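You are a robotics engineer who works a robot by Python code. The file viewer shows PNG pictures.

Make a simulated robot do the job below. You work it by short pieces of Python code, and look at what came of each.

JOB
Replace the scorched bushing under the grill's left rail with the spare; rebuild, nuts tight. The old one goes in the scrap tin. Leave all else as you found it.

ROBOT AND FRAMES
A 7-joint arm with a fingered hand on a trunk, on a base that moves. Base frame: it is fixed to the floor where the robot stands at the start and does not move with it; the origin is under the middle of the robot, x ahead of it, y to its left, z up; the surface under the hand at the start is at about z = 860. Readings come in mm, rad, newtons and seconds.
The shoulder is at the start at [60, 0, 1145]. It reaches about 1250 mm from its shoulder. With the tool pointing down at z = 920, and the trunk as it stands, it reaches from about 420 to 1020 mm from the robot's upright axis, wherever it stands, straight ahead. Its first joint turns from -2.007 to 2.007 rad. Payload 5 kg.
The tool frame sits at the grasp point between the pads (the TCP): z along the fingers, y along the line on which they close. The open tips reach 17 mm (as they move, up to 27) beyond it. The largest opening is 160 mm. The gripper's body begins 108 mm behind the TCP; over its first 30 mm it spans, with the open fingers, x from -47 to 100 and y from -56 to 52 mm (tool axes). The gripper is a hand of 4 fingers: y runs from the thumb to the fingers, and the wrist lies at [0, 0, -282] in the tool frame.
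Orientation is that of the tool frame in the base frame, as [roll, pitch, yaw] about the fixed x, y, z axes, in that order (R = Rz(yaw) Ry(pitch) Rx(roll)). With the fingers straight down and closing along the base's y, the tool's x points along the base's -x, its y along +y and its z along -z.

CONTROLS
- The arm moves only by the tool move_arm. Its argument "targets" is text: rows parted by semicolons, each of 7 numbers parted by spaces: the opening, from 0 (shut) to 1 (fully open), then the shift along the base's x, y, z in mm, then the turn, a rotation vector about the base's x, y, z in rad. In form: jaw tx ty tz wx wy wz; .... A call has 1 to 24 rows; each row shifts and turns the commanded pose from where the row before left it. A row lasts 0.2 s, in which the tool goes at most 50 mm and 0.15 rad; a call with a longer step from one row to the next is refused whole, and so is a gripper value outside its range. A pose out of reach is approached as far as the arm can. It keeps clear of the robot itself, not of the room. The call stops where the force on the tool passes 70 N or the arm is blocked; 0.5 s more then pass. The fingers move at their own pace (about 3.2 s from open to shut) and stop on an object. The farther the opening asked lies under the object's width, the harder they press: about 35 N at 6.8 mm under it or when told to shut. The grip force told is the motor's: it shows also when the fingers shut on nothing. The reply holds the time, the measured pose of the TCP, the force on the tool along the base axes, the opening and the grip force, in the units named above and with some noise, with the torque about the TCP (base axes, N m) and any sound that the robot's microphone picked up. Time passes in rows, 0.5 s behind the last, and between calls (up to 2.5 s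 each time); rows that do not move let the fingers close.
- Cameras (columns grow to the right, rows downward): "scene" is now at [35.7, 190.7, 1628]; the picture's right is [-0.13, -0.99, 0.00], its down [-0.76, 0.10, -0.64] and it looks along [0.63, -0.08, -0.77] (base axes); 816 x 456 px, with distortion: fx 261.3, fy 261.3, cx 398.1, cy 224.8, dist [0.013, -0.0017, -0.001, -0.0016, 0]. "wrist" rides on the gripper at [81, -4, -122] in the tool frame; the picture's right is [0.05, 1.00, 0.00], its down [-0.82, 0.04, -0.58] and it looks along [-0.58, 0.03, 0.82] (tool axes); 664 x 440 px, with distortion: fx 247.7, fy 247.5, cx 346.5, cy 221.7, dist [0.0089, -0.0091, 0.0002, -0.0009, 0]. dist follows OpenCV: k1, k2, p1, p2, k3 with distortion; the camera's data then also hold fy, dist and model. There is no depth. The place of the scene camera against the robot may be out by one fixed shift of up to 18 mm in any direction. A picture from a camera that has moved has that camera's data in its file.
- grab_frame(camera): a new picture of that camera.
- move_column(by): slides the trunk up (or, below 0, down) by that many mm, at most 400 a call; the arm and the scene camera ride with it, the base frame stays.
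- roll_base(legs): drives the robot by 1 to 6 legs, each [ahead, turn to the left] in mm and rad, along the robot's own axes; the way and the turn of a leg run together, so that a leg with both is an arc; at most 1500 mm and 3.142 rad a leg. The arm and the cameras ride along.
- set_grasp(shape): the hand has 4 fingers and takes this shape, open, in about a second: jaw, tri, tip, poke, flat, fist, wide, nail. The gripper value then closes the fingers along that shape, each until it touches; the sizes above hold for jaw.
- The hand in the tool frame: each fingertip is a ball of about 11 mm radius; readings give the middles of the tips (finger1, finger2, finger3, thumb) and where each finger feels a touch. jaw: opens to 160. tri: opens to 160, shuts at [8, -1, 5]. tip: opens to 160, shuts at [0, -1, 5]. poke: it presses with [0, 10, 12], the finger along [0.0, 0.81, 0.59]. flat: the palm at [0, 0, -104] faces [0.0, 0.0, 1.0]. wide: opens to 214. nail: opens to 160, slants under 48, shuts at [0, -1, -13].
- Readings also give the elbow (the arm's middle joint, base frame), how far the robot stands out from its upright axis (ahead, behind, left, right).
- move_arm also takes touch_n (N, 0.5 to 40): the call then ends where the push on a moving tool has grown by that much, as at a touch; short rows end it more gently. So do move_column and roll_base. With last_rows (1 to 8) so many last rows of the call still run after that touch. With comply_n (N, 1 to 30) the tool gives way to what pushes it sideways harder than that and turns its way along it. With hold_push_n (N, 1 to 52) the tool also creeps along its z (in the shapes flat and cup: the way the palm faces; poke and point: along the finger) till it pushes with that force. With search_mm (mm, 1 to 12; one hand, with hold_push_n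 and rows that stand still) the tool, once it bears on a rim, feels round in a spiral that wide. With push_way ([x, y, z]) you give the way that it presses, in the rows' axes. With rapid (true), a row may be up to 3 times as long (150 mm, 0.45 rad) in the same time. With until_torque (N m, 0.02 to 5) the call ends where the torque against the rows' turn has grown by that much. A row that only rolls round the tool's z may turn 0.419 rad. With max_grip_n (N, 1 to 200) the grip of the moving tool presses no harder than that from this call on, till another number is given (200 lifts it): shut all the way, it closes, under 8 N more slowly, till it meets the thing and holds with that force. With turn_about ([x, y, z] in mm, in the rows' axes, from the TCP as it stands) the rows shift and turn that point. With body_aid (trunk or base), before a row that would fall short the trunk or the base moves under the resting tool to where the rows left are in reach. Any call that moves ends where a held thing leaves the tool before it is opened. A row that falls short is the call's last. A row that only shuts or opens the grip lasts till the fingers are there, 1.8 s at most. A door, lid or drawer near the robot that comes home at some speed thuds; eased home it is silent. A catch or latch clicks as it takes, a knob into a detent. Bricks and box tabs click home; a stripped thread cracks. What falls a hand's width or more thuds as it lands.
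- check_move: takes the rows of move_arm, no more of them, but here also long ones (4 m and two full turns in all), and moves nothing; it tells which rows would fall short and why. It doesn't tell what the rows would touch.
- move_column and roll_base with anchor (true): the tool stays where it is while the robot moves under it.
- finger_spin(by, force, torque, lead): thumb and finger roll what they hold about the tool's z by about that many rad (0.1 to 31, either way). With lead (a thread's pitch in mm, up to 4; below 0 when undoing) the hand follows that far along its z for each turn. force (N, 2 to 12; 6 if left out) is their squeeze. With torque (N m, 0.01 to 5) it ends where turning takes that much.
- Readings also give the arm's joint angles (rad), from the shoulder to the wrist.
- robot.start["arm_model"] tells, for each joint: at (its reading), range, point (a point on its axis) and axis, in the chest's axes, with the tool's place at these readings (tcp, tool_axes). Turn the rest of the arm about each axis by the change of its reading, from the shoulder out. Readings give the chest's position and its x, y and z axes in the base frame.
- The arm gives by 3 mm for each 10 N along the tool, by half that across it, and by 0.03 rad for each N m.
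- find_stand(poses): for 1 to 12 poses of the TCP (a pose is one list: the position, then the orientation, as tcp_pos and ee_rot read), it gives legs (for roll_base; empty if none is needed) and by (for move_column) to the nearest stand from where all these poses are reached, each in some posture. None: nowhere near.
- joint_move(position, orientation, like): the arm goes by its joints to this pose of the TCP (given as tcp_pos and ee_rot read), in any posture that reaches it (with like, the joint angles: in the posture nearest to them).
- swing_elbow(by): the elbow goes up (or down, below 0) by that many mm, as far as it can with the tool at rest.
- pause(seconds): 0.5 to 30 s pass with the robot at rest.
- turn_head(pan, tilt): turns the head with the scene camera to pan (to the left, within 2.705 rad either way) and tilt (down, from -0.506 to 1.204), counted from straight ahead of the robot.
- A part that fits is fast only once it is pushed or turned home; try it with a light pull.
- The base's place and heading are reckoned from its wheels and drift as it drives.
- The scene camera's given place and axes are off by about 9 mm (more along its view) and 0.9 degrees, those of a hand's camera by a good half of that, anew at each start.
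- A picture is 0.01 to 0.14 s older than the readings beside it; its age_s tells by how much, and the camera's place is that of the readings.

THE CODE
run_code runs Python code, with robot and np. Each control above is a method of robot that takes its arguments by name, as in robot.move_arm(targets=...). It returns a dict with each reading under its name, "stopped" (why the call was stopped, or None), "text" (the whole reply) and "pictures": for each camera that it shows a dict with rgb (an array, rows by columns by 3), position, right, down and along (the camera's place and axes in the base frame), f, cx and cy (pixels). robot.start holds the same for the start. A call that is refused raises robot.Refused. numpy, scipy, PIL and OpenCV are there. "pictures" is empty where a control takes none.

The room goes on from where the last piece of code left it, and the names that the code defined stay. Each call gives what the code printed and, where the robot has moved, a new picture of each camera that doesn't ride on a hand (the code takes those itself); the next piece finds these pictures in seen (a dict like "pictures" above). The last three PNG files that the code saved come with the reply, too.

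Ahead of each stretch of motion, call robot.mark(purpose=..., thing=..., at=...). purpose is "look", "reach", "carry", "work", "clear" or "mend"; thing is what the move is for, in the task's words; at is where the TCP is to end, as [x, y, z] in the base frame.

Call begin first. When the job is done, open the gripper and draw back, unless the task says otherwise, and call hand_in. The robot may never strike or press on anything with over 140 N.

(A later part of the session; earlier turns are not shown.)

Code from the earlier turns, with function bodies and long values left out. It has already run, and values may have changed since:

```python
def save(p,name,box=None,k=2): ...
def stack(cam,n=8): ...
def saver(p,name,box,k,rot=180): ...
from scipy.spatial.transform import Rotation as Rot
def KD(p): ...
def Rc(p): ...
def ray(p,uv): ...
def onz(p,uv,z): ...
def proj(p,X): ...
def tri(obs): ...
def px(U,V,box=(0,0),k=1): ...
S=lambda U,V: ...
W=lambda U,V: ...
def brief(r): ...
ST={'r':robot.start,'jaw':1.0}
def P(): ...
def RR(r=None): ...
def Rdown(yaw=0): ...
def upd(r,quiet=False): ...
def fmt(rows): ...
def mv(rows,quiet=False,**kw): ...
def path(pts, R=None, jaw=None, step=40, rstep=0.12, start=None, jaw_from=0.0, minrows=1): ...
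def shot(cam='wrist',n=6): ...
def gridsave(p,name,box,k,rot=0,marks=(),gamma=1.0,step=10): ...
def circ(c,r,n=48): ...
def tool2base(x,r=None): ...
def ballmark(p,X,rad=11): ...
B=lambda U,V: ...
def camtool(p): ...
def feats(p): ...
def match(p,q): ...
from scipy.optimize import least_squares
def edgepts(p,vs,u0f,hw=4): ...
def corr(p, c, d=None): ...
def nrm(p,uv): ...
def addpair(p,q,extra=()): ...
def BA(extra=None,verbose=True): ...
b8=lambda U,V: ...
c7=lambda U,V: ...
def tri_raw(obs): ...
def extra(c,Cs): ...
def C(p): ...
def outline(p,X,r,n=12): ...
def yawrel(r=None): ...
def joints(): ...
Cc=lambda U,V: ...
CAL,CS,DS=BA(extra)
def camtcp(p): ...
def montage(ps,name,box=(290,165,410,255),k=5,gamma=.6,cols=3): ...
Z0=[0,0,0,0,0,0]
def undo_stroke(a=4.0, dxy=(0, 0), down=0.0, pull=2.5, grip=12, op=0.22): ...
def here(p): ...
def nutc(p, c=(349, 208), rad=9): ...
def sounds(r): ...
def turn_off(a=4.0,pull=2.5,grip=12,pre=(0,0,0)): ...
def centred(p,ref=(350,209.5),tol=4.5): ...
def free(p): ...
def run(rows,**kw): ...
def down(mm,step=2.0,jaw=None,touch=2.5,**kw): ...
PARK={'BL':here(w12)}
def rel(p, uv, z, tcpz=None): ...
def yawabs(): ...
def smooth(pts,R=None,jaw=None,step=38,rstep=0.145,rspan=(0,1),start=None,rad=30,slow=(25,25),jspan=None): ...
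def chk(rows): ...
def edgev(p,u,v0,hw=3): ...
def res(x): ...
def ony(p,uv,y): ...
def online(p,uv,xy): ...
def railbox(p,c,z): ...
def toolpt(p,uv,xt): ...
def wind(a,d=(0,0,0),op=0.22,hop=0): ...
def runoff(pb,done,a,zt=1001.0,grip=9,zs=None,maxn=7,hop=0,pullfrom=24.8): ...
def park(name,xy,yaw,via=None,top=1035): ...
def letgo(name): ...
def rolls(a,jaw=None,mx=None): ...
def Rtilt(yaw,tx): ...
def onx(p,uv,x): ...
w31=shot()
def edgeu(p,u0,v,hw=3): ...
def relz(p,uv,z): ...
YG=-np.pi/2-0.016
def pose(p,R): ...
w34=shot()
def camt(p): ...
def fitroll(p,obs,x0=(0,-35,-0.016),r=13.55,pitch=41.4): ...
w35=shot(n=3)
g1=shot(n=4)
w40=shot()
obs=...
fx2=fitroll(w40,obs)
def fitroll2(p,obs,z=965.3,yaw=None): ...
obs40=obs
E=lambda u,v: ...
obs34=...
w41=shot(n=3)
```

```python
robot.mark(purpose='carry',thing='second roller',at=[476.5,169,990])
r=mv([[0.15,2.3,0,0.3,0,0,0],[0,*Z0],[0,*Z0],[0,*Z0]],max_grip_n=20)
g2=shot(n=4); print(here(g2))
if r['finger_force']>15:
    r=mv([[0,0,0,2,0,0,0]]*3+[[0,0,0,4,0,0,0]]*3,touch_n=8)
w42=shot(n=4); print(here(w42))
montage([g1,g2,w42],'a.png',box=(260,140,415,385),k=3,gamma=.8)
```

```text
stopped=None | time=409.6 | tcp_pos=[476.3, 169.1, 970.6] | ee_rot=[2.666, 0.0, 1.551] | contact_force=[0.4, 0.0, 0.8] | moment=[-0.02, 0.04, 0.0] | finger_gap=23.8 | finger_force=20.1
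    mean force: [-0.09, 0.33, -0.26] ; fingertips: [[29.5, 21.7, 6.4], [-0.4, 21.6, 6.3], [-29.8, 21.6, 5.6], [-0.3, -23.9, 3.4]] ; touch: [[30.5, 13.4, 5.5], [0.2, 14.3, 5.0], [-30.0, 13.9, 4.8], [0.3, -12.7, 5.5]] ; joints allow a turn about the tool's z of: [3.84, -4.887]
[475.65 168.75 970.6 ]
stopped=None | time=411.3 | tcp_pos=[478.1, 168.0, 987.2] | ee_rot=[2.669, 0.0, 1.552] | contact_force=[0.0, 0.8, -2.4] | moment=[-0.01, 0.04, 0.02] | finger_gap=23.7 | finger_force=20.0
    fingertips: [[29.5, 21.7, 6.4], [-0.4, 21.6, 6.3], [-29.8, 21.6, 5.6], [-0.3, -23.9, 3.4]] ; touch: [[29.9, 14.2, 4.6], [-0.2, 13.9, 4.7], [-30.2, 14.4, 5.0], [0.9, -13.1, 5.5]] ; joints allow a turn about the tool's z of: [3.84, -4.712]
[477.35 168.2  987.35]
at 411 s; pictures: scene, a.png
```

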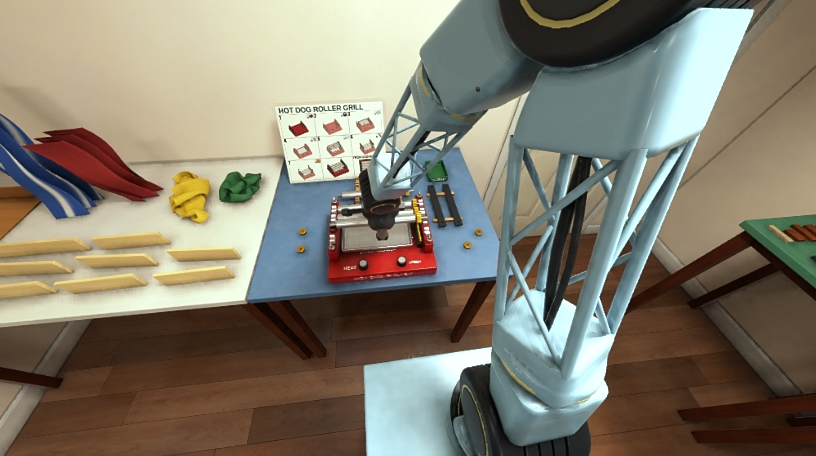

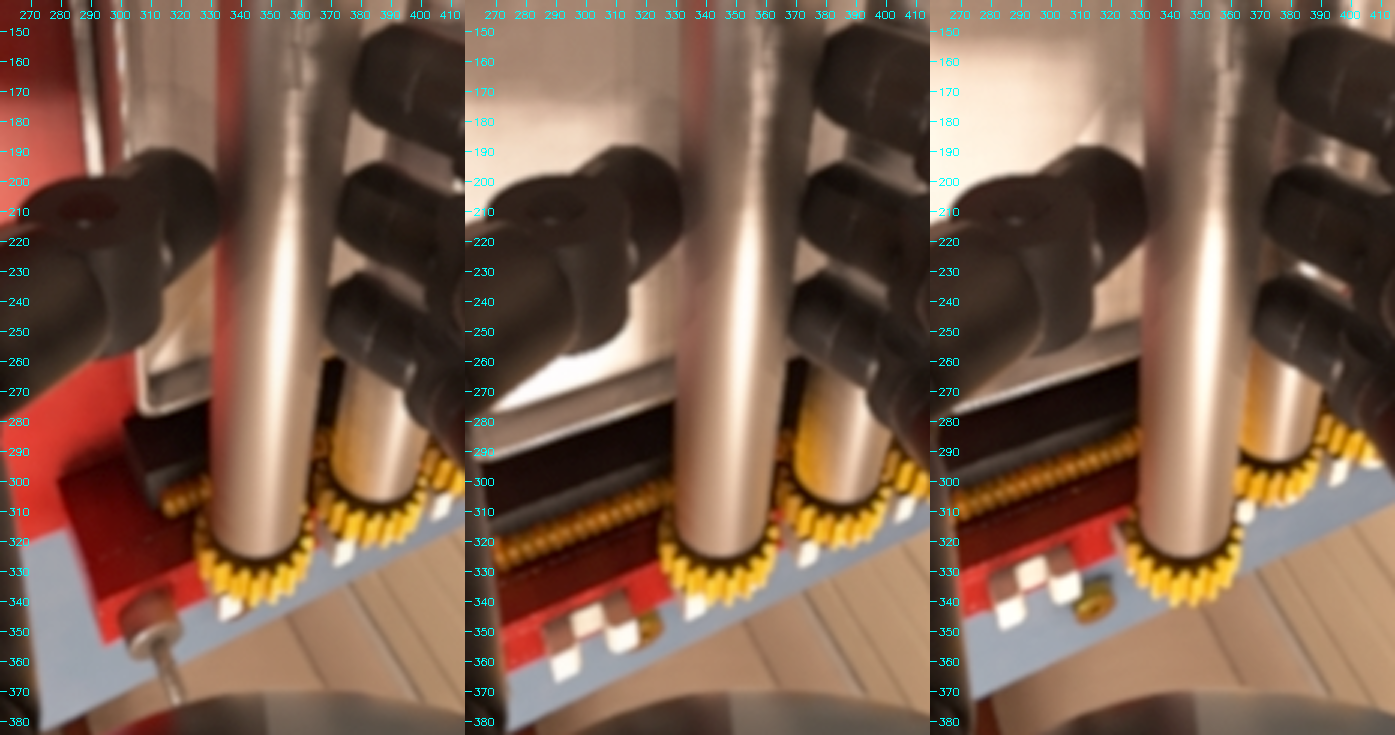

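```python
import inspect
print(P(), yawabs(), joints())
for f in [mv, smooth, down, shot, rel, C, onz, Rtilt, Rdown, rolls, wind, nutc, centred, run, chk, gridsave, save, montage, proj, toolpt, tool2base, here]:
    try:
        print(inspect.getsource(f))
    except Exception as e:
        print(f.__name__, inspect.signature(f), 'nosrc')
pw=shot('wrist','w60'); ps=shot('scene','s60')
```

```text
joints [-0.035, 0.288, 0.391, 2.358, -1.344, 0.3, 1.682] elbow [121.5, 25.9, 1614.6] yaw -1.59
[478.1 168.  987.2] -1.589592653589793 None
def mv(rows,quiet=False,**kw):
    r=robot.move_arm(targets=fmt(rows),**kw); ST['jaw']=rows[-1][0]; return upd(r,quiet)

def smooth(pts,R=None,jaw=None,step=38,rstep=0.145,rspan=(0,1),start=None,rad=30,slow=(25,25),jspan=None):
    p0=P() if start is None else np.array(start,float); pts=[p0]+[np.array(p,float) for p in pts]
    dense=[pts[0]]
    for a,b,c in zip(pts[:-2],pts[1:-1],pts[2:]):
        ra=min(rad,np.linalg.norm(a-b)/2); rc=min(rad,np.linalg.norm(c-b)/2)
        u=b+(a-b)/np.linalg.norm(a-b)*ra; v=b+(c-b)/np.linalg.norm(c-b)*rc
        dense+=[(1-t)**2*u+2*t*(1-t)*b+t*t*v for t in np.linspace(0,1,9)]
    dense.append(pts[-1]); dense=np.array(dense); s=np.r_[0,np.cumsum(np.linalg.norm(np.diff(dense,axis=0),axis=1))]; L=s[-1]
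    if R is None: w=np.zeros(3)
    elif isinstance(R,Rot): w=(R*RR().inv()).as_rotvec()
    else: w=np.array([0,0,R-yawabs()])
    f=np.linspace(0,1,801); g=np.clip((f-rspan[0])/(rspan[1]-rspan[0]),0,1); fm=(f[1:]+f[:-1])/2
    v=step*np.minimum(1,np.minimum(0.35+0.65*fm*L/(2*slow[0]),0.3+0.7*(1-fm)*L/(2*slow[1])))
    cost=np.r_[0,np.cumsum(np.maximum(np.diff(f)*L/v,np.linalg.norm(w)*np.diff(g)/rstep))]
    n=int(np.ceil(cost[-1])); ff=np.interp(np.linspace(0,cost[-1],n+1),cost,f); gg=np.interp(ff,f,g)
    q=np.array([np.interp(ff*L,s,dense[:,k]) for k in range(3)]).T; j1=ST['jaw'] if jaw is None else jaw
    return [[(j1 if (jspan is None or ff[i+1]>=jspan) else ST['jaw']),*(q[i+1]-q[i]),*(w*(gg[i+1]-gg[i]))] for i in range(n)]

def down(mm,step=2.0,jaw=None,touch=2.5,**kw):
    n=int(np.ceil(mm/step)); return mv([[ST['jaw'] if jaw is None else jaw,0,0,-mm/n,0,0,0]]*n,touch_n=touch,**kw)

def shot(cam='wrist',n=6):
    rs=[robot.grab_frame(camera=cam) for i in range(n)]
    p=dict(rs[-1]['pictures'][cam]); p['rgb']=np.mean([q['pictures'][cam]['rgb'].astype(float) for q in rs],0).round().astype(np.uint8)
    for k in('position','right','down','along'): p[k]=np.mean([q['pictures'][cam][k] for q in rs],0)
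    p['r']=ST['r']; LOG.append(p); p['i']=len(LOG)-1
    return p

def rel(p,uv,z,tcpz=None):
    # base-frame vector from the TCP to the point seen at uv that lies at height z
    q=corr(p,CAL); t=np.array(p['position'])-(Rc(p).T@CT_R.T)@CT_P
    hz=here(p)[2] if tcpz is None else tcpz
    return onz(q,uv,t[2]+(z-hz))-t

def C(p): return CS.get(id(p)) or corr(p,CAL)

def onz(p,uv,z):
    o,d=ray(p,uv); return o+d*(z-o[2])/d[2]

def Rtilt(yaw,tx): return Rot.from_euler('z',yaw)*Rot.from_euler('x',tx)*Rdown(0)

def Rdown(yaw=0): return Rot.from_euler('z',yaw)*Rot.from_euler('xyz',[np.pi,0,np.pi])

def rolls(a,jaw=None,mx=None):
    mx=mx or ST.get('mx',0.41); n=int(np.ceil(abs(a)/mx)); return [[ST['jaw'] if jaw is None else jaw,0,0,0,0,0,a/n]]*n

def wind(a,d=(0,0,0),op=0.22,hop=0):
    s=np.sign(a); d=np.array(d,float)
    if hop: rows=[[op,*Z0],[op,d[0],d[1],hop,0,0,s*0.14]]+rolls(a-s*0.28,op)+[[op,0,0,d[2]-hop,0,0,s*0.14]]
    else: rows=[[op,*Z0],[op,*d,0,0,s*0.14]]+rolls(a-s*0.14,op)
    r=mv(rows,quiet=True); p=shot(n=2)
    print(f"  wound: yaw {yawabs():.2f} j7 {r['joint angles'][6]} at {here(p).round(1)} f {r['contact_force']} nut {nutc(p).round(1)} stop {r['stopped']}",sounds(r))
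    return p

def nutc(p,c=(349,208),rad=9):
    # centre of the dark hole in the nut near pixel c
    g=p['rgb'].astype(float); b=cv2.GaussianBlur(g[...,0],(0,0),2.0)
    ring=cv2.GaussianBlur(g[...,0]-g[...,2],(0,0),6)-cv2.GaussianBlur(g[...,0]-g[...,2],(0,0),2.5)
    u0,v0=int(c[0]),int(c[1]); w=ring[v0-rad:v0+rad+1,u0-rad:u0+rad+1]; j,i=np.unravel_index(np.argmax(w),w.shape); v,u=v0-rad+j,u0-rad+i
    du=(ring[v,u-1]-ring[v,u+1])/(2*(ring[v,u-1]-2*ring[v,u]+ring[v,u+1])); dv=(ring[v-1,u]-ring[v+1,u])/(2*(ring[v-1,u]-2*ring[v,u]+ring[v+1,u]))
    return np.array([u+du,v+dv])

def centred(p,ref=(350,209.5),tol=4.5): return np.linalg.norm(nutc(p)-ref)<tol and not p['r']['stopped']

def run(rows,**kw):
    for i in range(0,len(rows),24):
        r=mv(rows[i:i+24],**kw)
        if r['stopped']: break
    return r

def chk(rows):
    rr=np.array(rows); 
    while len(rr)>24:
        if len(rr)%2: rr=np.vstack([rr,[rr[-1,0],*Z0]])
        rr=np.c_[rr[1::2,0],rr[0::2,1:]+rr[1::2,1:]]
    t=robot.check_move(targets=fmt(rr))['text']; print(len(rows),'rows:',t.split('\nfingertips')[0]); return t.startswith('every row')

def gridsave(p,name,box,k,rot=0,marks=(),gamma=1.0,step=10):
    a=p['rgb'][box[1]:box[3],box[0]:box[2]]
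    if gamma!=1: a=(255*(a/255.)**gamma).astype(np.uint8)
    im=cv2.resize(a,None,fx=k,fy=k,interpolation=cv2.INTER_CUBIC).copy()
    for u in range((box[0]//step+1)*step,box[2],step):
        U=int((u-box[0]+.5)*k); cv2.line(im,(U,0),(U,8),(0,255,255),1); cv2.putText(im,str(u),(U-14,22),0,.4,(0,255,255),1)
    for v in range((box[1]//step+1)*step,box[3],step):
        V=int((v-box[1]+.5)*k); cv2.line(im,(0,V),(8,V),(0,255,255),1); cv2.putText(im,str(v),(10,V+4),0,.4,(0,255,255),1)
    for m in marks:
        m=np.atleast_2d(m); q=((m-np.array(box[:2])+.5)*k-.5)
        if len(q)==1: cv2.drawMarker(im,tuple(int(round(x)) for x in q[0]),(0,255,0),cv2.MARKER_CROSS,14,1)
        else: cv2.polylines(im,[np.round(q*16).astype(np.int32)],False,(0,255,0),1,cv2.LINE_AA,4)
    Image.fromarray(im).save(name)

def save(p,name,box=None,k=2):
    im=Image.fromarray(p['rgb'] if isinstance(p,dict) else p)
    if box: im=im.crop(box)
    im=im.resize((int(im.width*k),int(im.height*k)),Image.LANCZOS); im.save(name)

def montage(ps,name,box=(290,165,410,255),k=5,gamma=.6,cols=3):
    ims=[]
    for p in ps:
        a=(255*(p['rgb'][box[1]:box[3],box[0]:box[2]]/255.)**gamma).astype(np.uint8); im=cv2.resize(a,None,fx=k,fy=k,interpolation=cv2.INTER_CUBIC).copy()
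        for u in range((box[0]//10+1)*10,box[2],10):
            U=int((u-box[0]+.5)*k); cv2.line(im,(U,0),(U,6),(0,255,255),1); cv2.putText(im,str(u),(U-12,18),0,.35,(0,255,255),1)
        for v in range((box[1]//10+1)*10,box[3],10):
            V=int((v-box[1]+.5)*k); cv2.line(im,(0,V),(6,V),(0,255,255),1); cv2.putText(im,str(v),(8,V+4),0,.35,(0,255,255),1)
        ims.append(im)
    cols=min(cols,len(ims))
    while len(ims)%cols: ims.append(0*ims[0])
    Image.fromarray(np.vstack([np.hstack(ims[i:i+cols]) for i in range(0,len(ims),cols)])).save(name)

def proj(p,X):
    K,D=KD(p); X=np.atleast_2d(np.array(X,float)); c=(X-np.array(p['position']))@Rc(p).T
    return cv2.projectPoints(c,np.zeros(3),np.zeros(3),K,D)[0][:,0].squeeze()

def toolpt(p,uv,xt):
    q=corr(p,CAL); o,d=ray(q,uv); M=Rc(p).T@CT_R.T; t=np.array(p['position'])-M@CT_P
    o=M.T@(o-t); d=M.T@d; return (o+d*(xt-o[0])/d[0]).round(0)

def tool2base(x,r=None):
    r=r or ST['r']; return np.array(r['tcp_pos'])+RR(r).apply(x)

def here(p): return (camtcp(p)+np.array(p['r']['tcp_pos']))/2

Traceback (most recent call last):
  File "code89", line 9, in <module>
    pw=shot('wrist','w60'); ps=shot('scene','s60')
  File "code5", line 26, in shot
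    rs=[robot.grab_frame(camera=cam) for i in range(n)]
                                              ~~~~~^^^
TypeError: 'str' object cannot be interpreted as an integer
at 411 s; pictures: none, as the robot has not moved
```

```python
w60=shot('wrist'); s60=shot('scene')
save(w60,'w60.png',k=2); save(g1,'g1.png',k=2); save(s60,'s60.png',box=(200,60,620,330),k=3)
print(ST['r']['text'])
print(here(w60), here(g1), here(g2))
print(g1['r']['text'])
```

```text
time: 411.3
tcp_pos: [478.1, 168.0, 987.2]
ee_rot: [2.669, 0.0, 1.552]
contact_force: [0.0, 0.8, -2.4]
moment: [-0.01, 0.04, 0.02]
finger_gap: 23.7
finger_force: 20.0
shape: jaw
fingertips: [[29.5, 21.7, 6.4], [-0.4, 21.6, 6.3], [-29.8, 21.6, 5.6], [-0.3, -23.9, 3.4]]
touch: [[29.9, 14.2, 4.6], [-0.2, 13.9, 4.7], [-30.2, 14.4, 5.0], [0.9, -13.1, 5.5]]
joint angles: [-0.035, 0.288, 0.391, 2.358, -1.344, 0.3, 1.682]
elbow: [121.5, 25.9, 1614.6]
joints allow a turn about the tool's z of: [3.84, -4.712]
trunk travel left (down, up): [-503.0, 487.0]
robot x, y, heading: [-117.3, 1.5, 0.011]
stands out: [641.0, 310.0, 350.0, 350.0]
chest position: [-117.9, 1.5, 1147.8]
chest axes: [[1.0, 0.0076, -0.0002], [-0.0076, 1.0, -0.0002], [0.0002, 0.0002, 1.0]]
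head pan, tilt: [-0.133, 0.878]
[477.35 168.2  987.35] [431.75 169.05 969.5 ] [475.65 168.75 970.6 ]
time: 392.8
tcp_pos: [432.4, 168.3, 969.1]
ee_rot: [2.658, 0.0, 1.556]
contact_force: [0.8, -0.3, 0.1]
mean force: [-0.41, -0.44, -0.18]
moment: [0.01, 0.0, 0.03]
finger_gap: 26.8
finger_force: 20.0
shape: jaw
fingertips: [[30.4, 21.8, 6.1], [0.2, 22.0, 6.3], [-30.2, 22.8, 5.3], [-0.8, -23.2, 2.5]]
touch: [[30.7, 13.4, 6.0], [0.6, 14.4, 6.3], [-29.8, 13.9, 6.1], [0.1, -13.4, 3.1]]
joint angles: [0.0, 0.279, 0.475, 2.461, -1.627, 0.332, 2.007]
elbow: [115.8, 21.2, 1616.9]
joints allow a turn about the tool's z of: [0.873, -4.887]
trunk travel left (down, up): [-502.0, 488.0]
robot x, y, heading: [-117.4, 1.5, 0.011]
stands out: [597.0, 310.0, 350.0, 350.0]
chest position: [-116.8, 0.2, 1146.8]
chest axes: [[1.0, 0.0076, -0.0001], [-0.0076, 1.0, -0.0001], [0.0001, 0.0001, 1.0]]
head pan, tilt: [-0.133, 0.876]
at 411 s; pictures: w60.png, g1.png, s60.png
```

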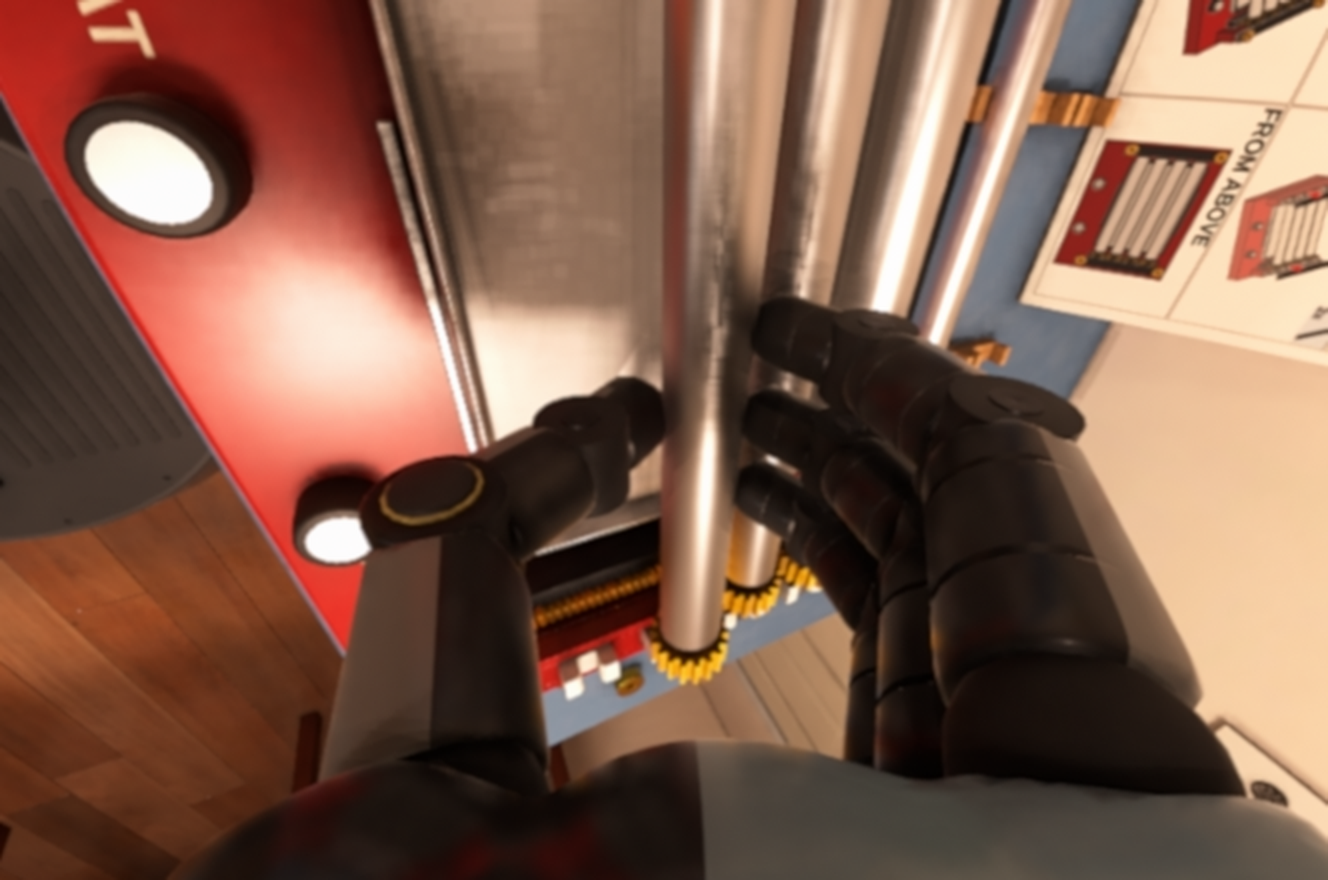

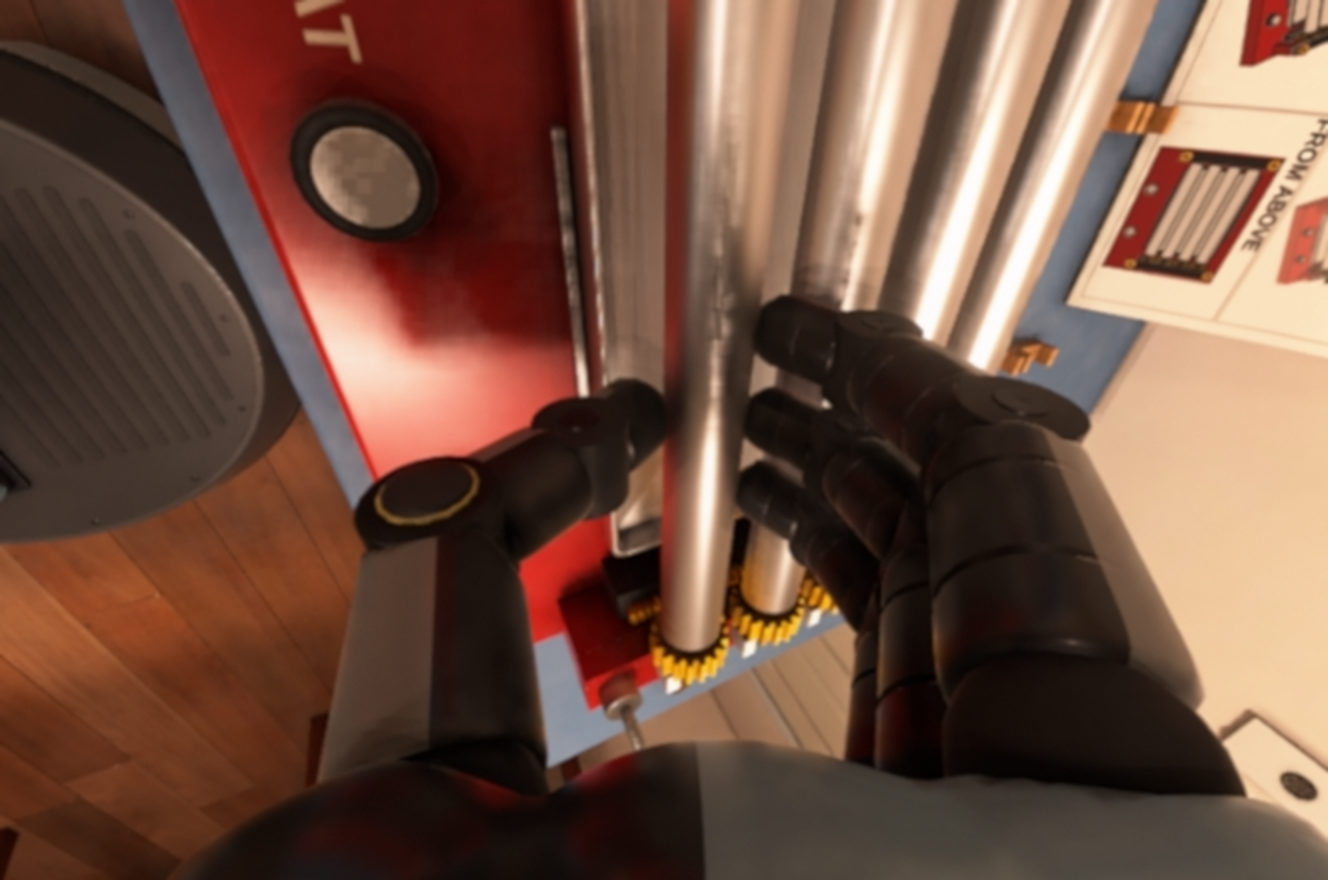

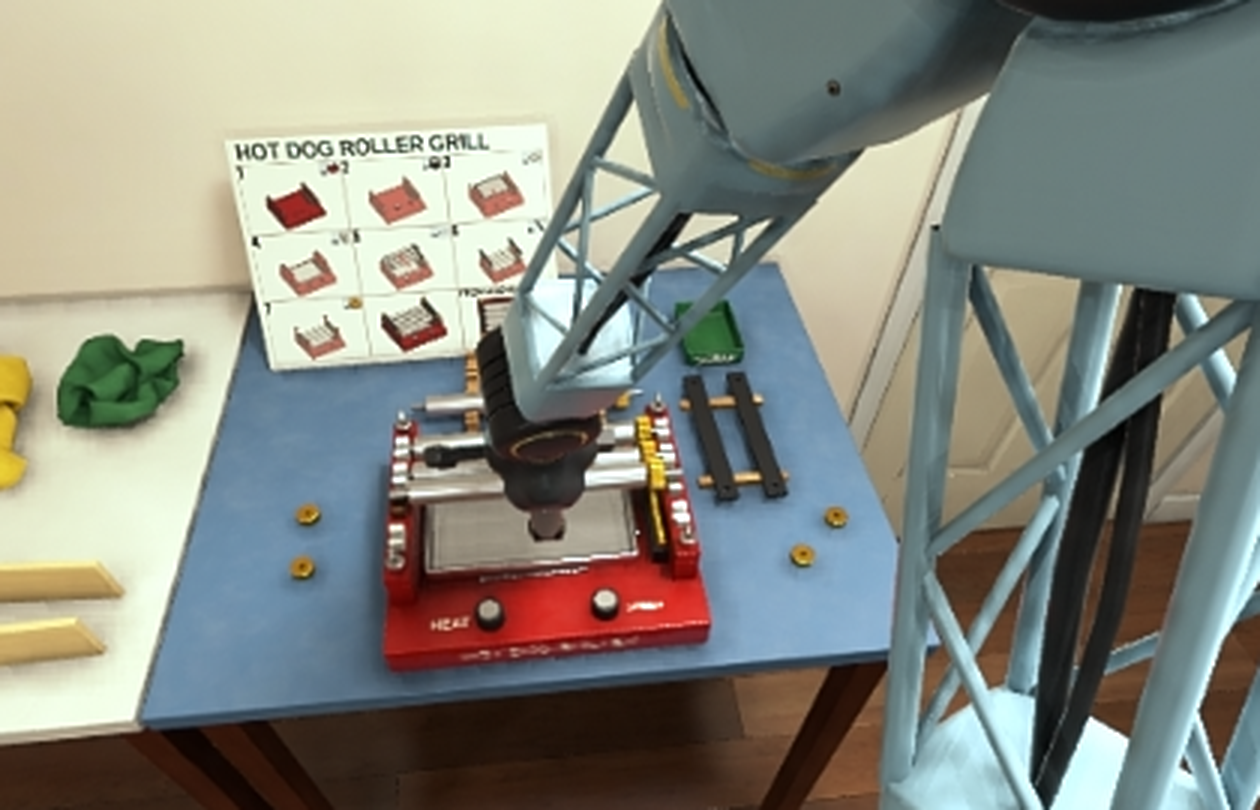

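```python
robot.mark(purpose='carry',thing='second roller (to rest in the empty front seat)',at=[432,169,969.5])
d=np.array([431.9,169.0,981.5])-here(w60)
p0=P()
rows=smooth([p0+[d[0]*0.45,d[1]*.45,2.5],p0+[d[0],d[1],1.5],p0+d],step=20,rad=8,slow=(10,10))
print(np.round(rows,1))
r=mv(rows)
w61=shot('wrist'); s61=shot('scene')
print(here(w61))
save(w61,'w61.png',box=(250,230,450,380),k=6); save(g1,'g1.png',box=(250,230,450,380),k=6); save(s61,'s61.png',box=(310,170,450,270),k=8)
```

```text
[[  0.   -9.4   0.2   1.2   0.    0.    0. ]
 [  0.  -17.    0.3   1.1   0.    0.    0. ]
 [  0.  -16.    0.3  -1.2   0.    0.    0. ]
 [  0.   -2.9   0.1  -6.9   0.    0.    0. ]]
stopped=None | time=412.6 | tcp_pos=[430.9, 169.9, 983.8] | ee_rot=[2.665, -0.002, 1.551] | contact_force=[1.0, -0.2, -1.4] | moment=[0.02, 0.03, 0.03] | finger_gap=23.7 | finger_force=20.3
    fingertips: [[29.5, 21.7, 6.4], [-0.4, 21.6, 6.3], [-29.8, 21.6, 5.6], [-0.3, -23.9, 3.4]] ; touch: [[30.0, 13.1, 6.2], [0.1, 14.0, 5.1], [-29.8, 13.8, 5.1], [0.6, -12.8, 4.7]] ; joints allow a turn about the tool's z of: [1.047, -4.887]
[430.05 169.8  983.  ]
at 413 s; pictures: scene, w61.png, g1.png, s61.png
```

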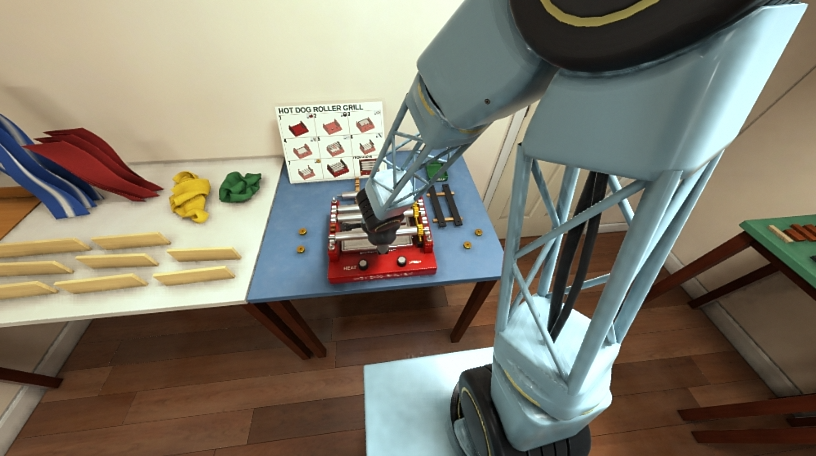

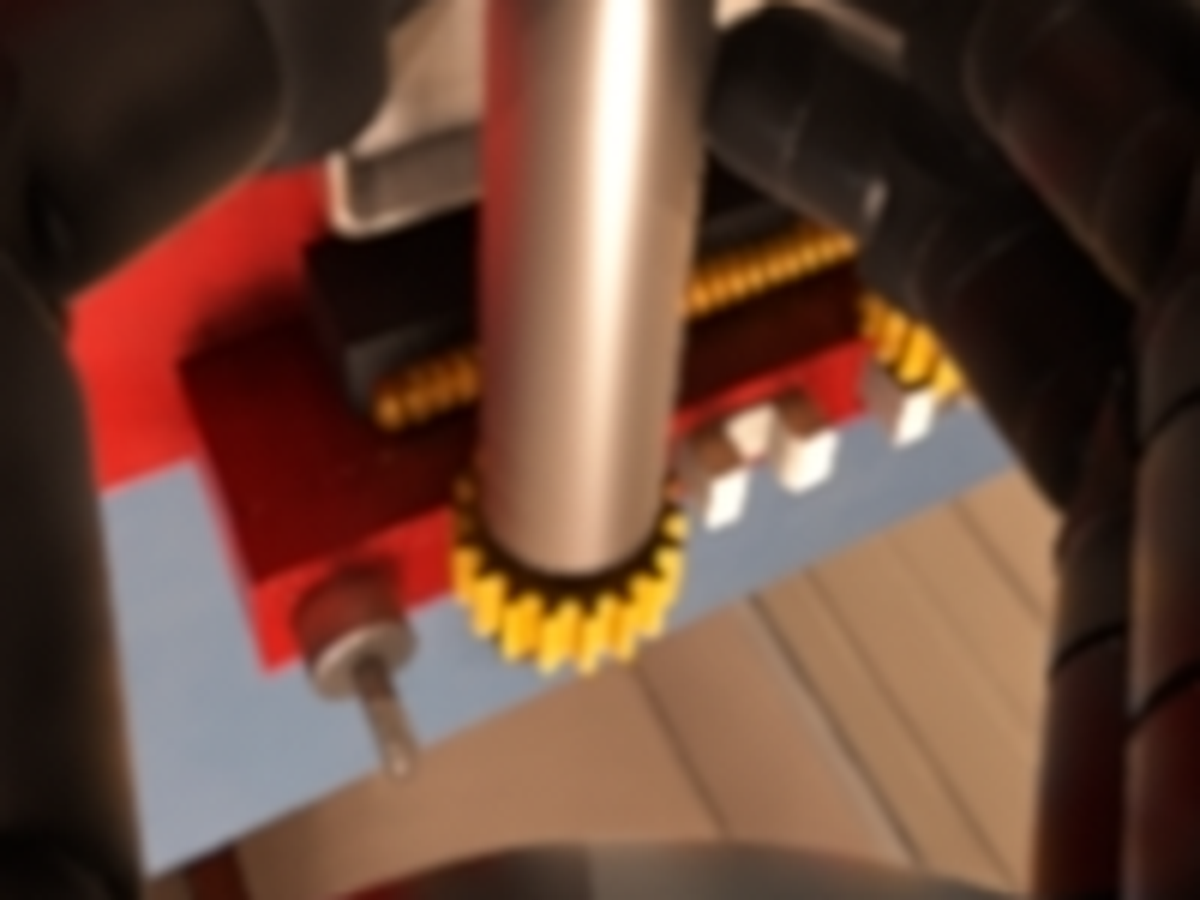

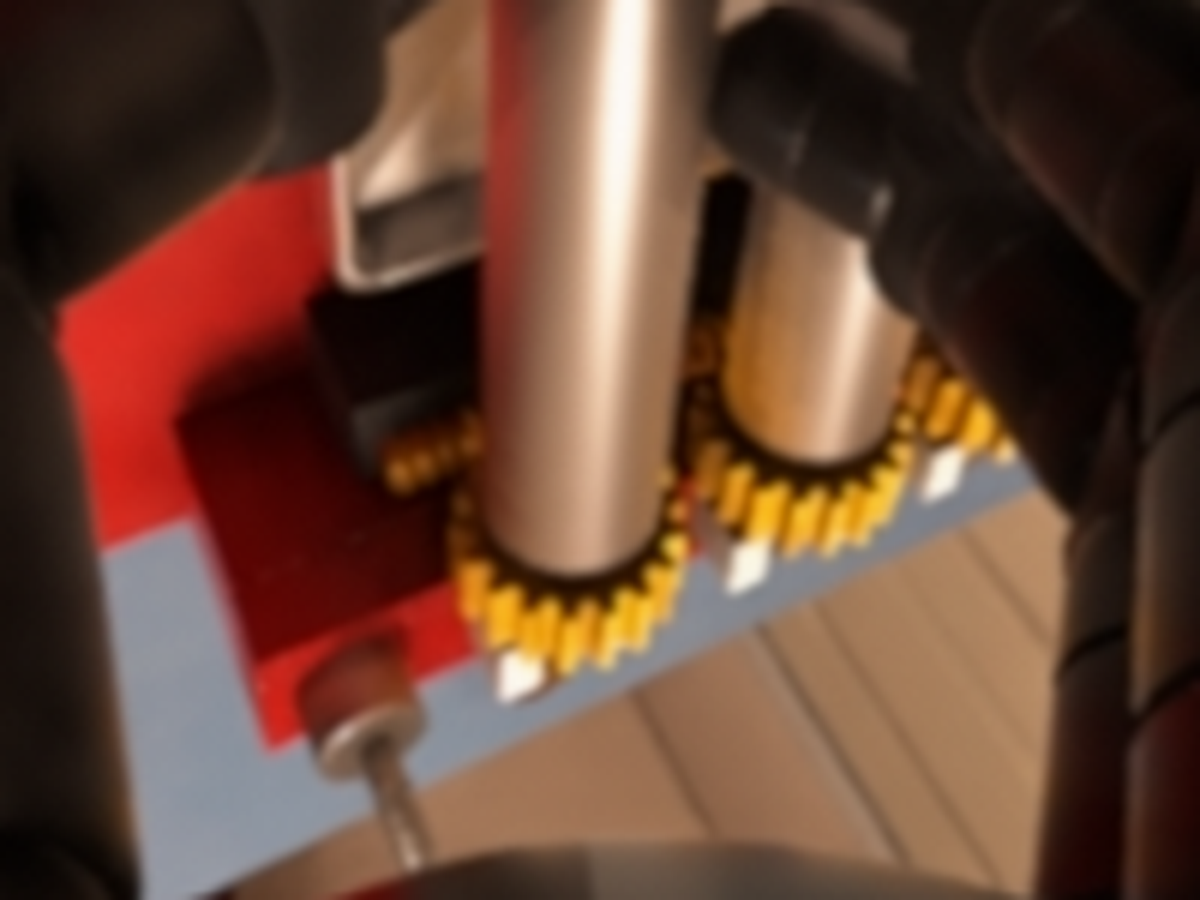

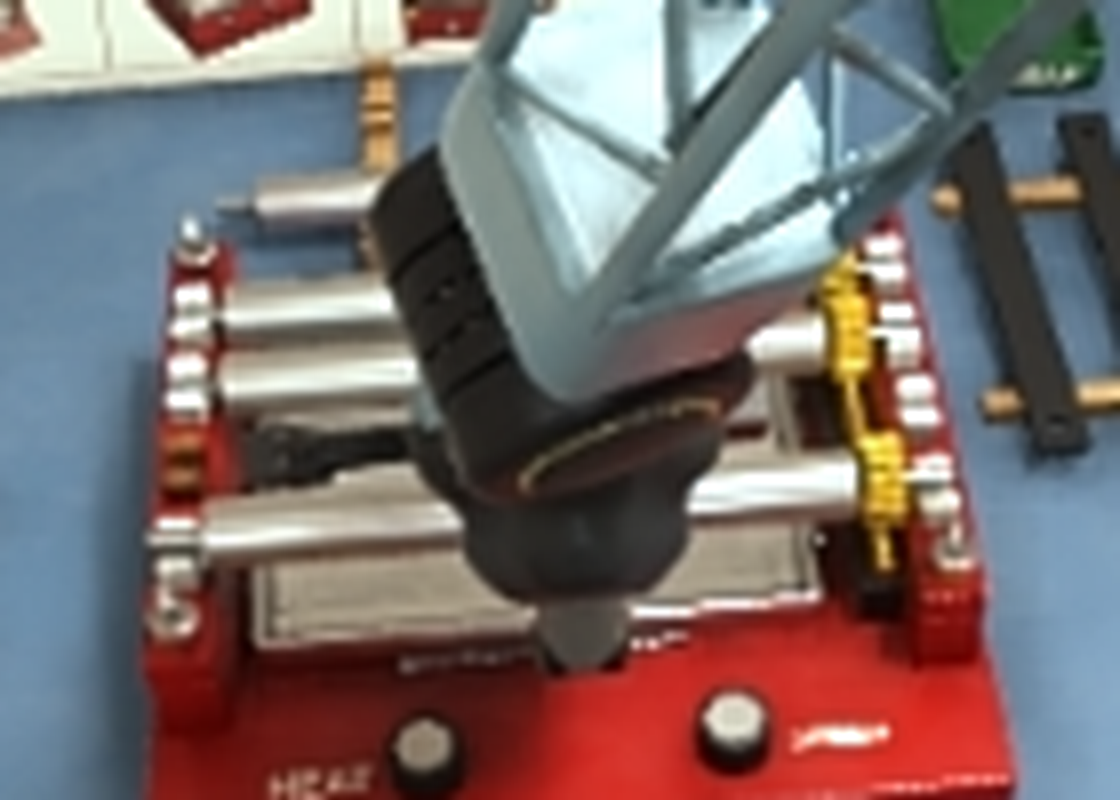

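```python
for nm,p,pts in [('g1',g1,[((370,742),969),((272,748),955),((176,420),905)]),('w61',w61,[((362,650),969),((268,670),955),((178,364),905)])]:
    for uv,z in pts:
        uv=np.array(uv)/6+[250,230]
        print(nm,rel(p,uv,z).round(1),end=' | ')
    print()
print(g1['r']['ee_rot'],w61['r']['ee_rot'], (Rot.from_matrix(Rc(w61).T)*Rot.from_matrix(Rc(g1).T).inv()).as_rotvec().round(4))
```

```text
g1 [ -31.6 -145.6   -0.5] | g1 [ -43.9 -162.   -14.5] | g1 [ -43.4 -138.2  -64.5] | 
w61 [ -28.6 -144.4  -14. ] | w61 [ -41.3 -163.4  -28. ] | w61 [ -40.8 -140.1  -78. ] | 
[2.658, 0.0, 1.556] [2.665, -0.002, 1.551] [ 0.0013  0.0069 -0.0044]
at 413 s; pictures: none, as the robot has not moved
```

```python
rows=[[0,1.2,-0.3,-2,0,0,0.002],[0,1.0,-0.3,-2,0,0,0.002]]+[[0,0,0,-2,0,0,0]]*7
r=mv(rows,touch_n=3)
w62=shot('wrist'); s62=shot('scene')
print(here(w62)); print(robot.pause(seconds=0.5)['text'][:260]) if False else None
save(w62,'w62.png',box=(250,230,450,380),k=6); save(s62,'s62.png',box=(310,170,450,270),k=8)
```

```text
stopped=stopped in row 8: the force on the tool changed by as much as was asked; the commanded pose now lies on the row's line, as far along as the tool got | time=414.7 | tcp_pos=[433.3, 168.7, 970.2] | ee_rot=[2.667, -0.002, 1.561] | contact_force=[0.5, -0.1, -2.0] | moment=[0.0, 0.0, 0.04] | finger_gap=23.7 | finger_force=20.0
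    fingertips: [[29.5, 21.7, 6.4], [-0.4, 21.6, 6.3], [-29.8, 21.6, 5.6], [-0.3, -23.9, 3.4]] ; touch: [[29.7, 13.5, 5.2], [0.1, 14.9, 4.8], [-30.0, 13.6, 5.0], [0.5, -13.0, 4.3]] ; joints allow a turn about the tool's z of: [1.047, -4.887]
[432.4  169.15 971.05]
at 415 s; pictures: scene, w62.png, s62.png
```

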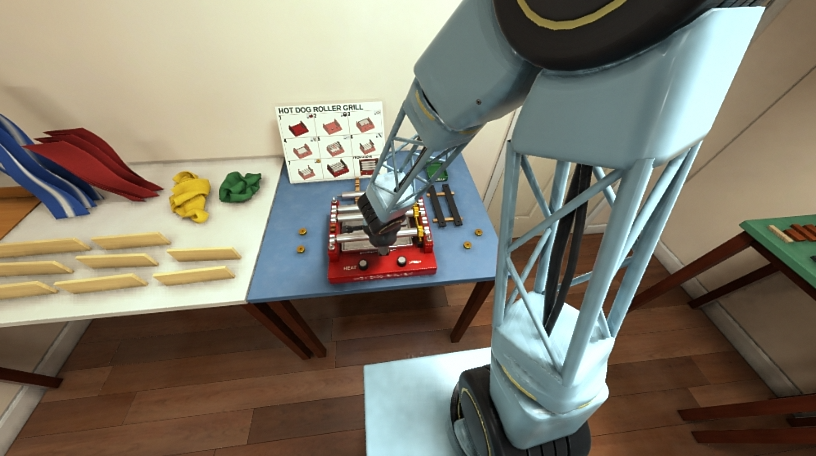

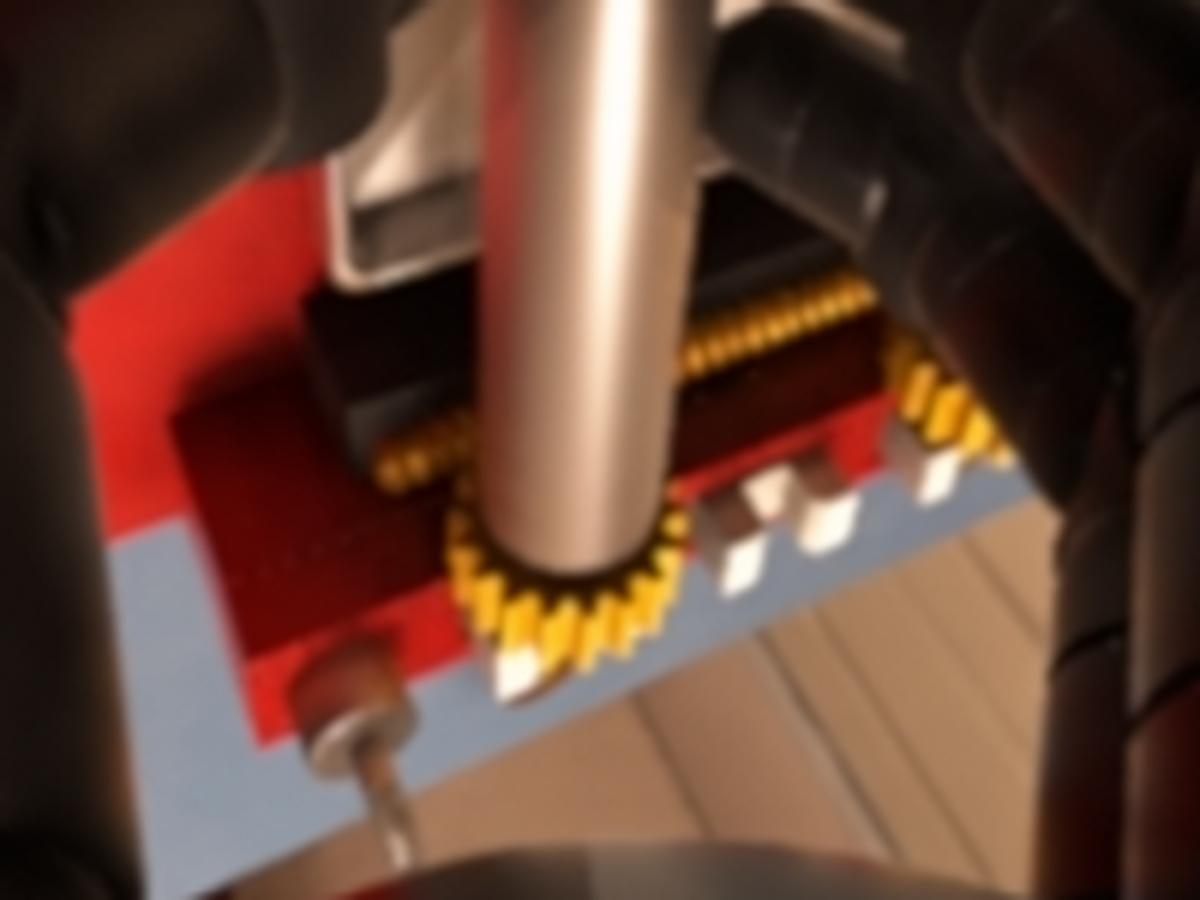

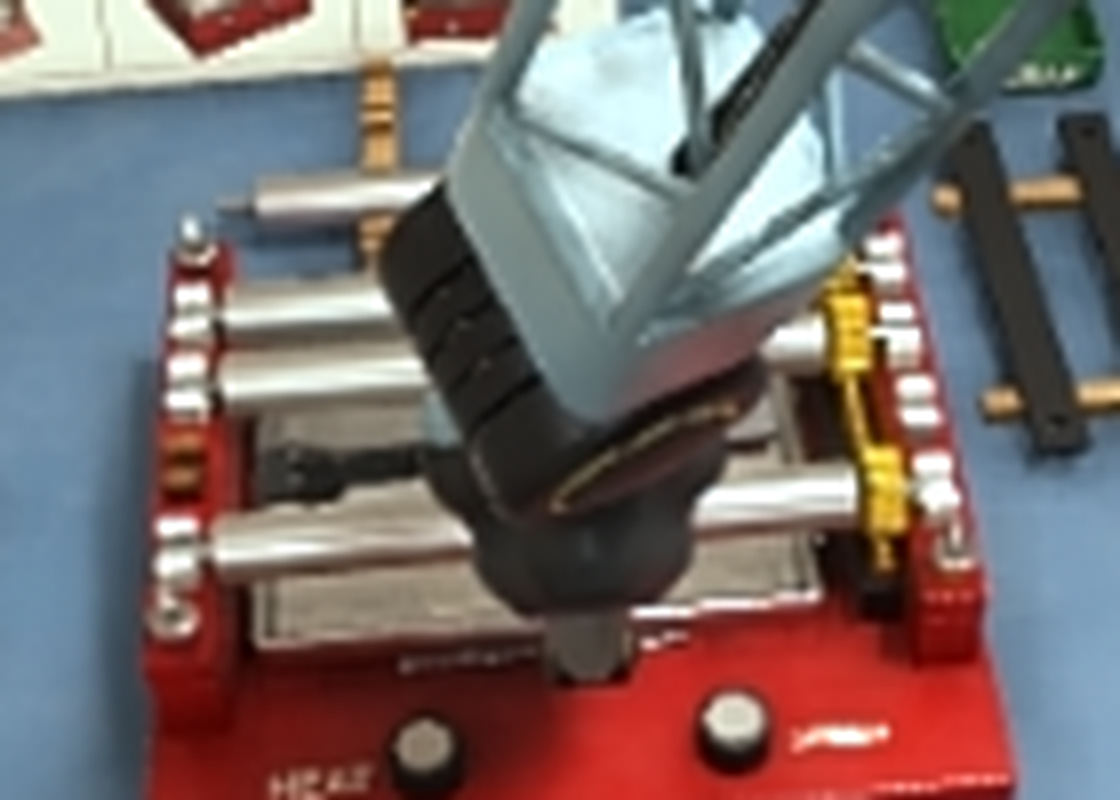

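```python
PARK['roller2']=here(w62); R2PARK=RR(); 
robot.mark(purpose='clear',thing='second roller',at=[436,178,1030])
rows=[[0.22,*Z0],[0.22,0,0,4,0,0,0]]
rows+=smooth([P()+[0,0,28],[440,185,1032]],R=Rtilt(YG+0.2,0.25),jaw=0.22,start=P()+[0,0,4],rspan=(0.35,1),step=25,slow=(15,10))
for q in rows: q[0]=0.22
r=mv(rows); print(sounds(r))
r=robot.set_grasp(shape='tip'); upd(r,True); ST['jaw']=1.0
robot.mark(purpose='reach',thing='scorched bushing',at=[481,322.6,1010])
rows=smooth([[470,300,1032],[481,322.6,1015]],R=Rdown(-0.019),jaw=0.2,rspan=(0,0.95))
chk(rows); r=mv(rows)
w63=shot('wrist'); print(here(w63),yawabs()); save(w63,'w63.png',k=2); gridsave(w63,'w63z.png',(290,110,410,230),8,gamma=0.7)
```

```text
stopped=None | time=417.6 | tcp_pos=[441.5, 184.3, 1033.4] | ee_rot=[2.886, 0.008, 1.759] | contact_force=[0.2, -0.8, 0.2] | moment=[0.03, -0.04, -0.02] | finger_gap=35.0 | finger_force=0.0
    fingertips: [[29.9, 27.9, 5.7], [0.0, 28.1, 6.7], [-30.6, 27.8, 6.3], [0.2, -29.8, 4.5]] ; joints allow a turn about the tool's z of: [2.618, -4.363]
[]
11 rows: every row is in reach
stopped=None | time=421.2 | tcp_pos=[479.6, 323.4, 1012.3] | ee_rot=[-3.139, 0.001, 3.122] | contact_force=[-0.2, -0.7, -0.6] | moment=[0.02, -0.05, 0.03] | finger_gap=35.0 | finger_force=1.9
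    fingertips: [[29.8, 124.5, -14.4], [-0.1, 24.1, 6.1], [-30.5, 120.6, -10.0], [-0.6, -33.3, 3.0]] ; joints allow a turn about the tool's z of: [4.887, -2.967]
[ 478.9   323.6  1012.15] -0.01959265358979335
at 421 s; pictures: scene, w63.png, w63z.png
```

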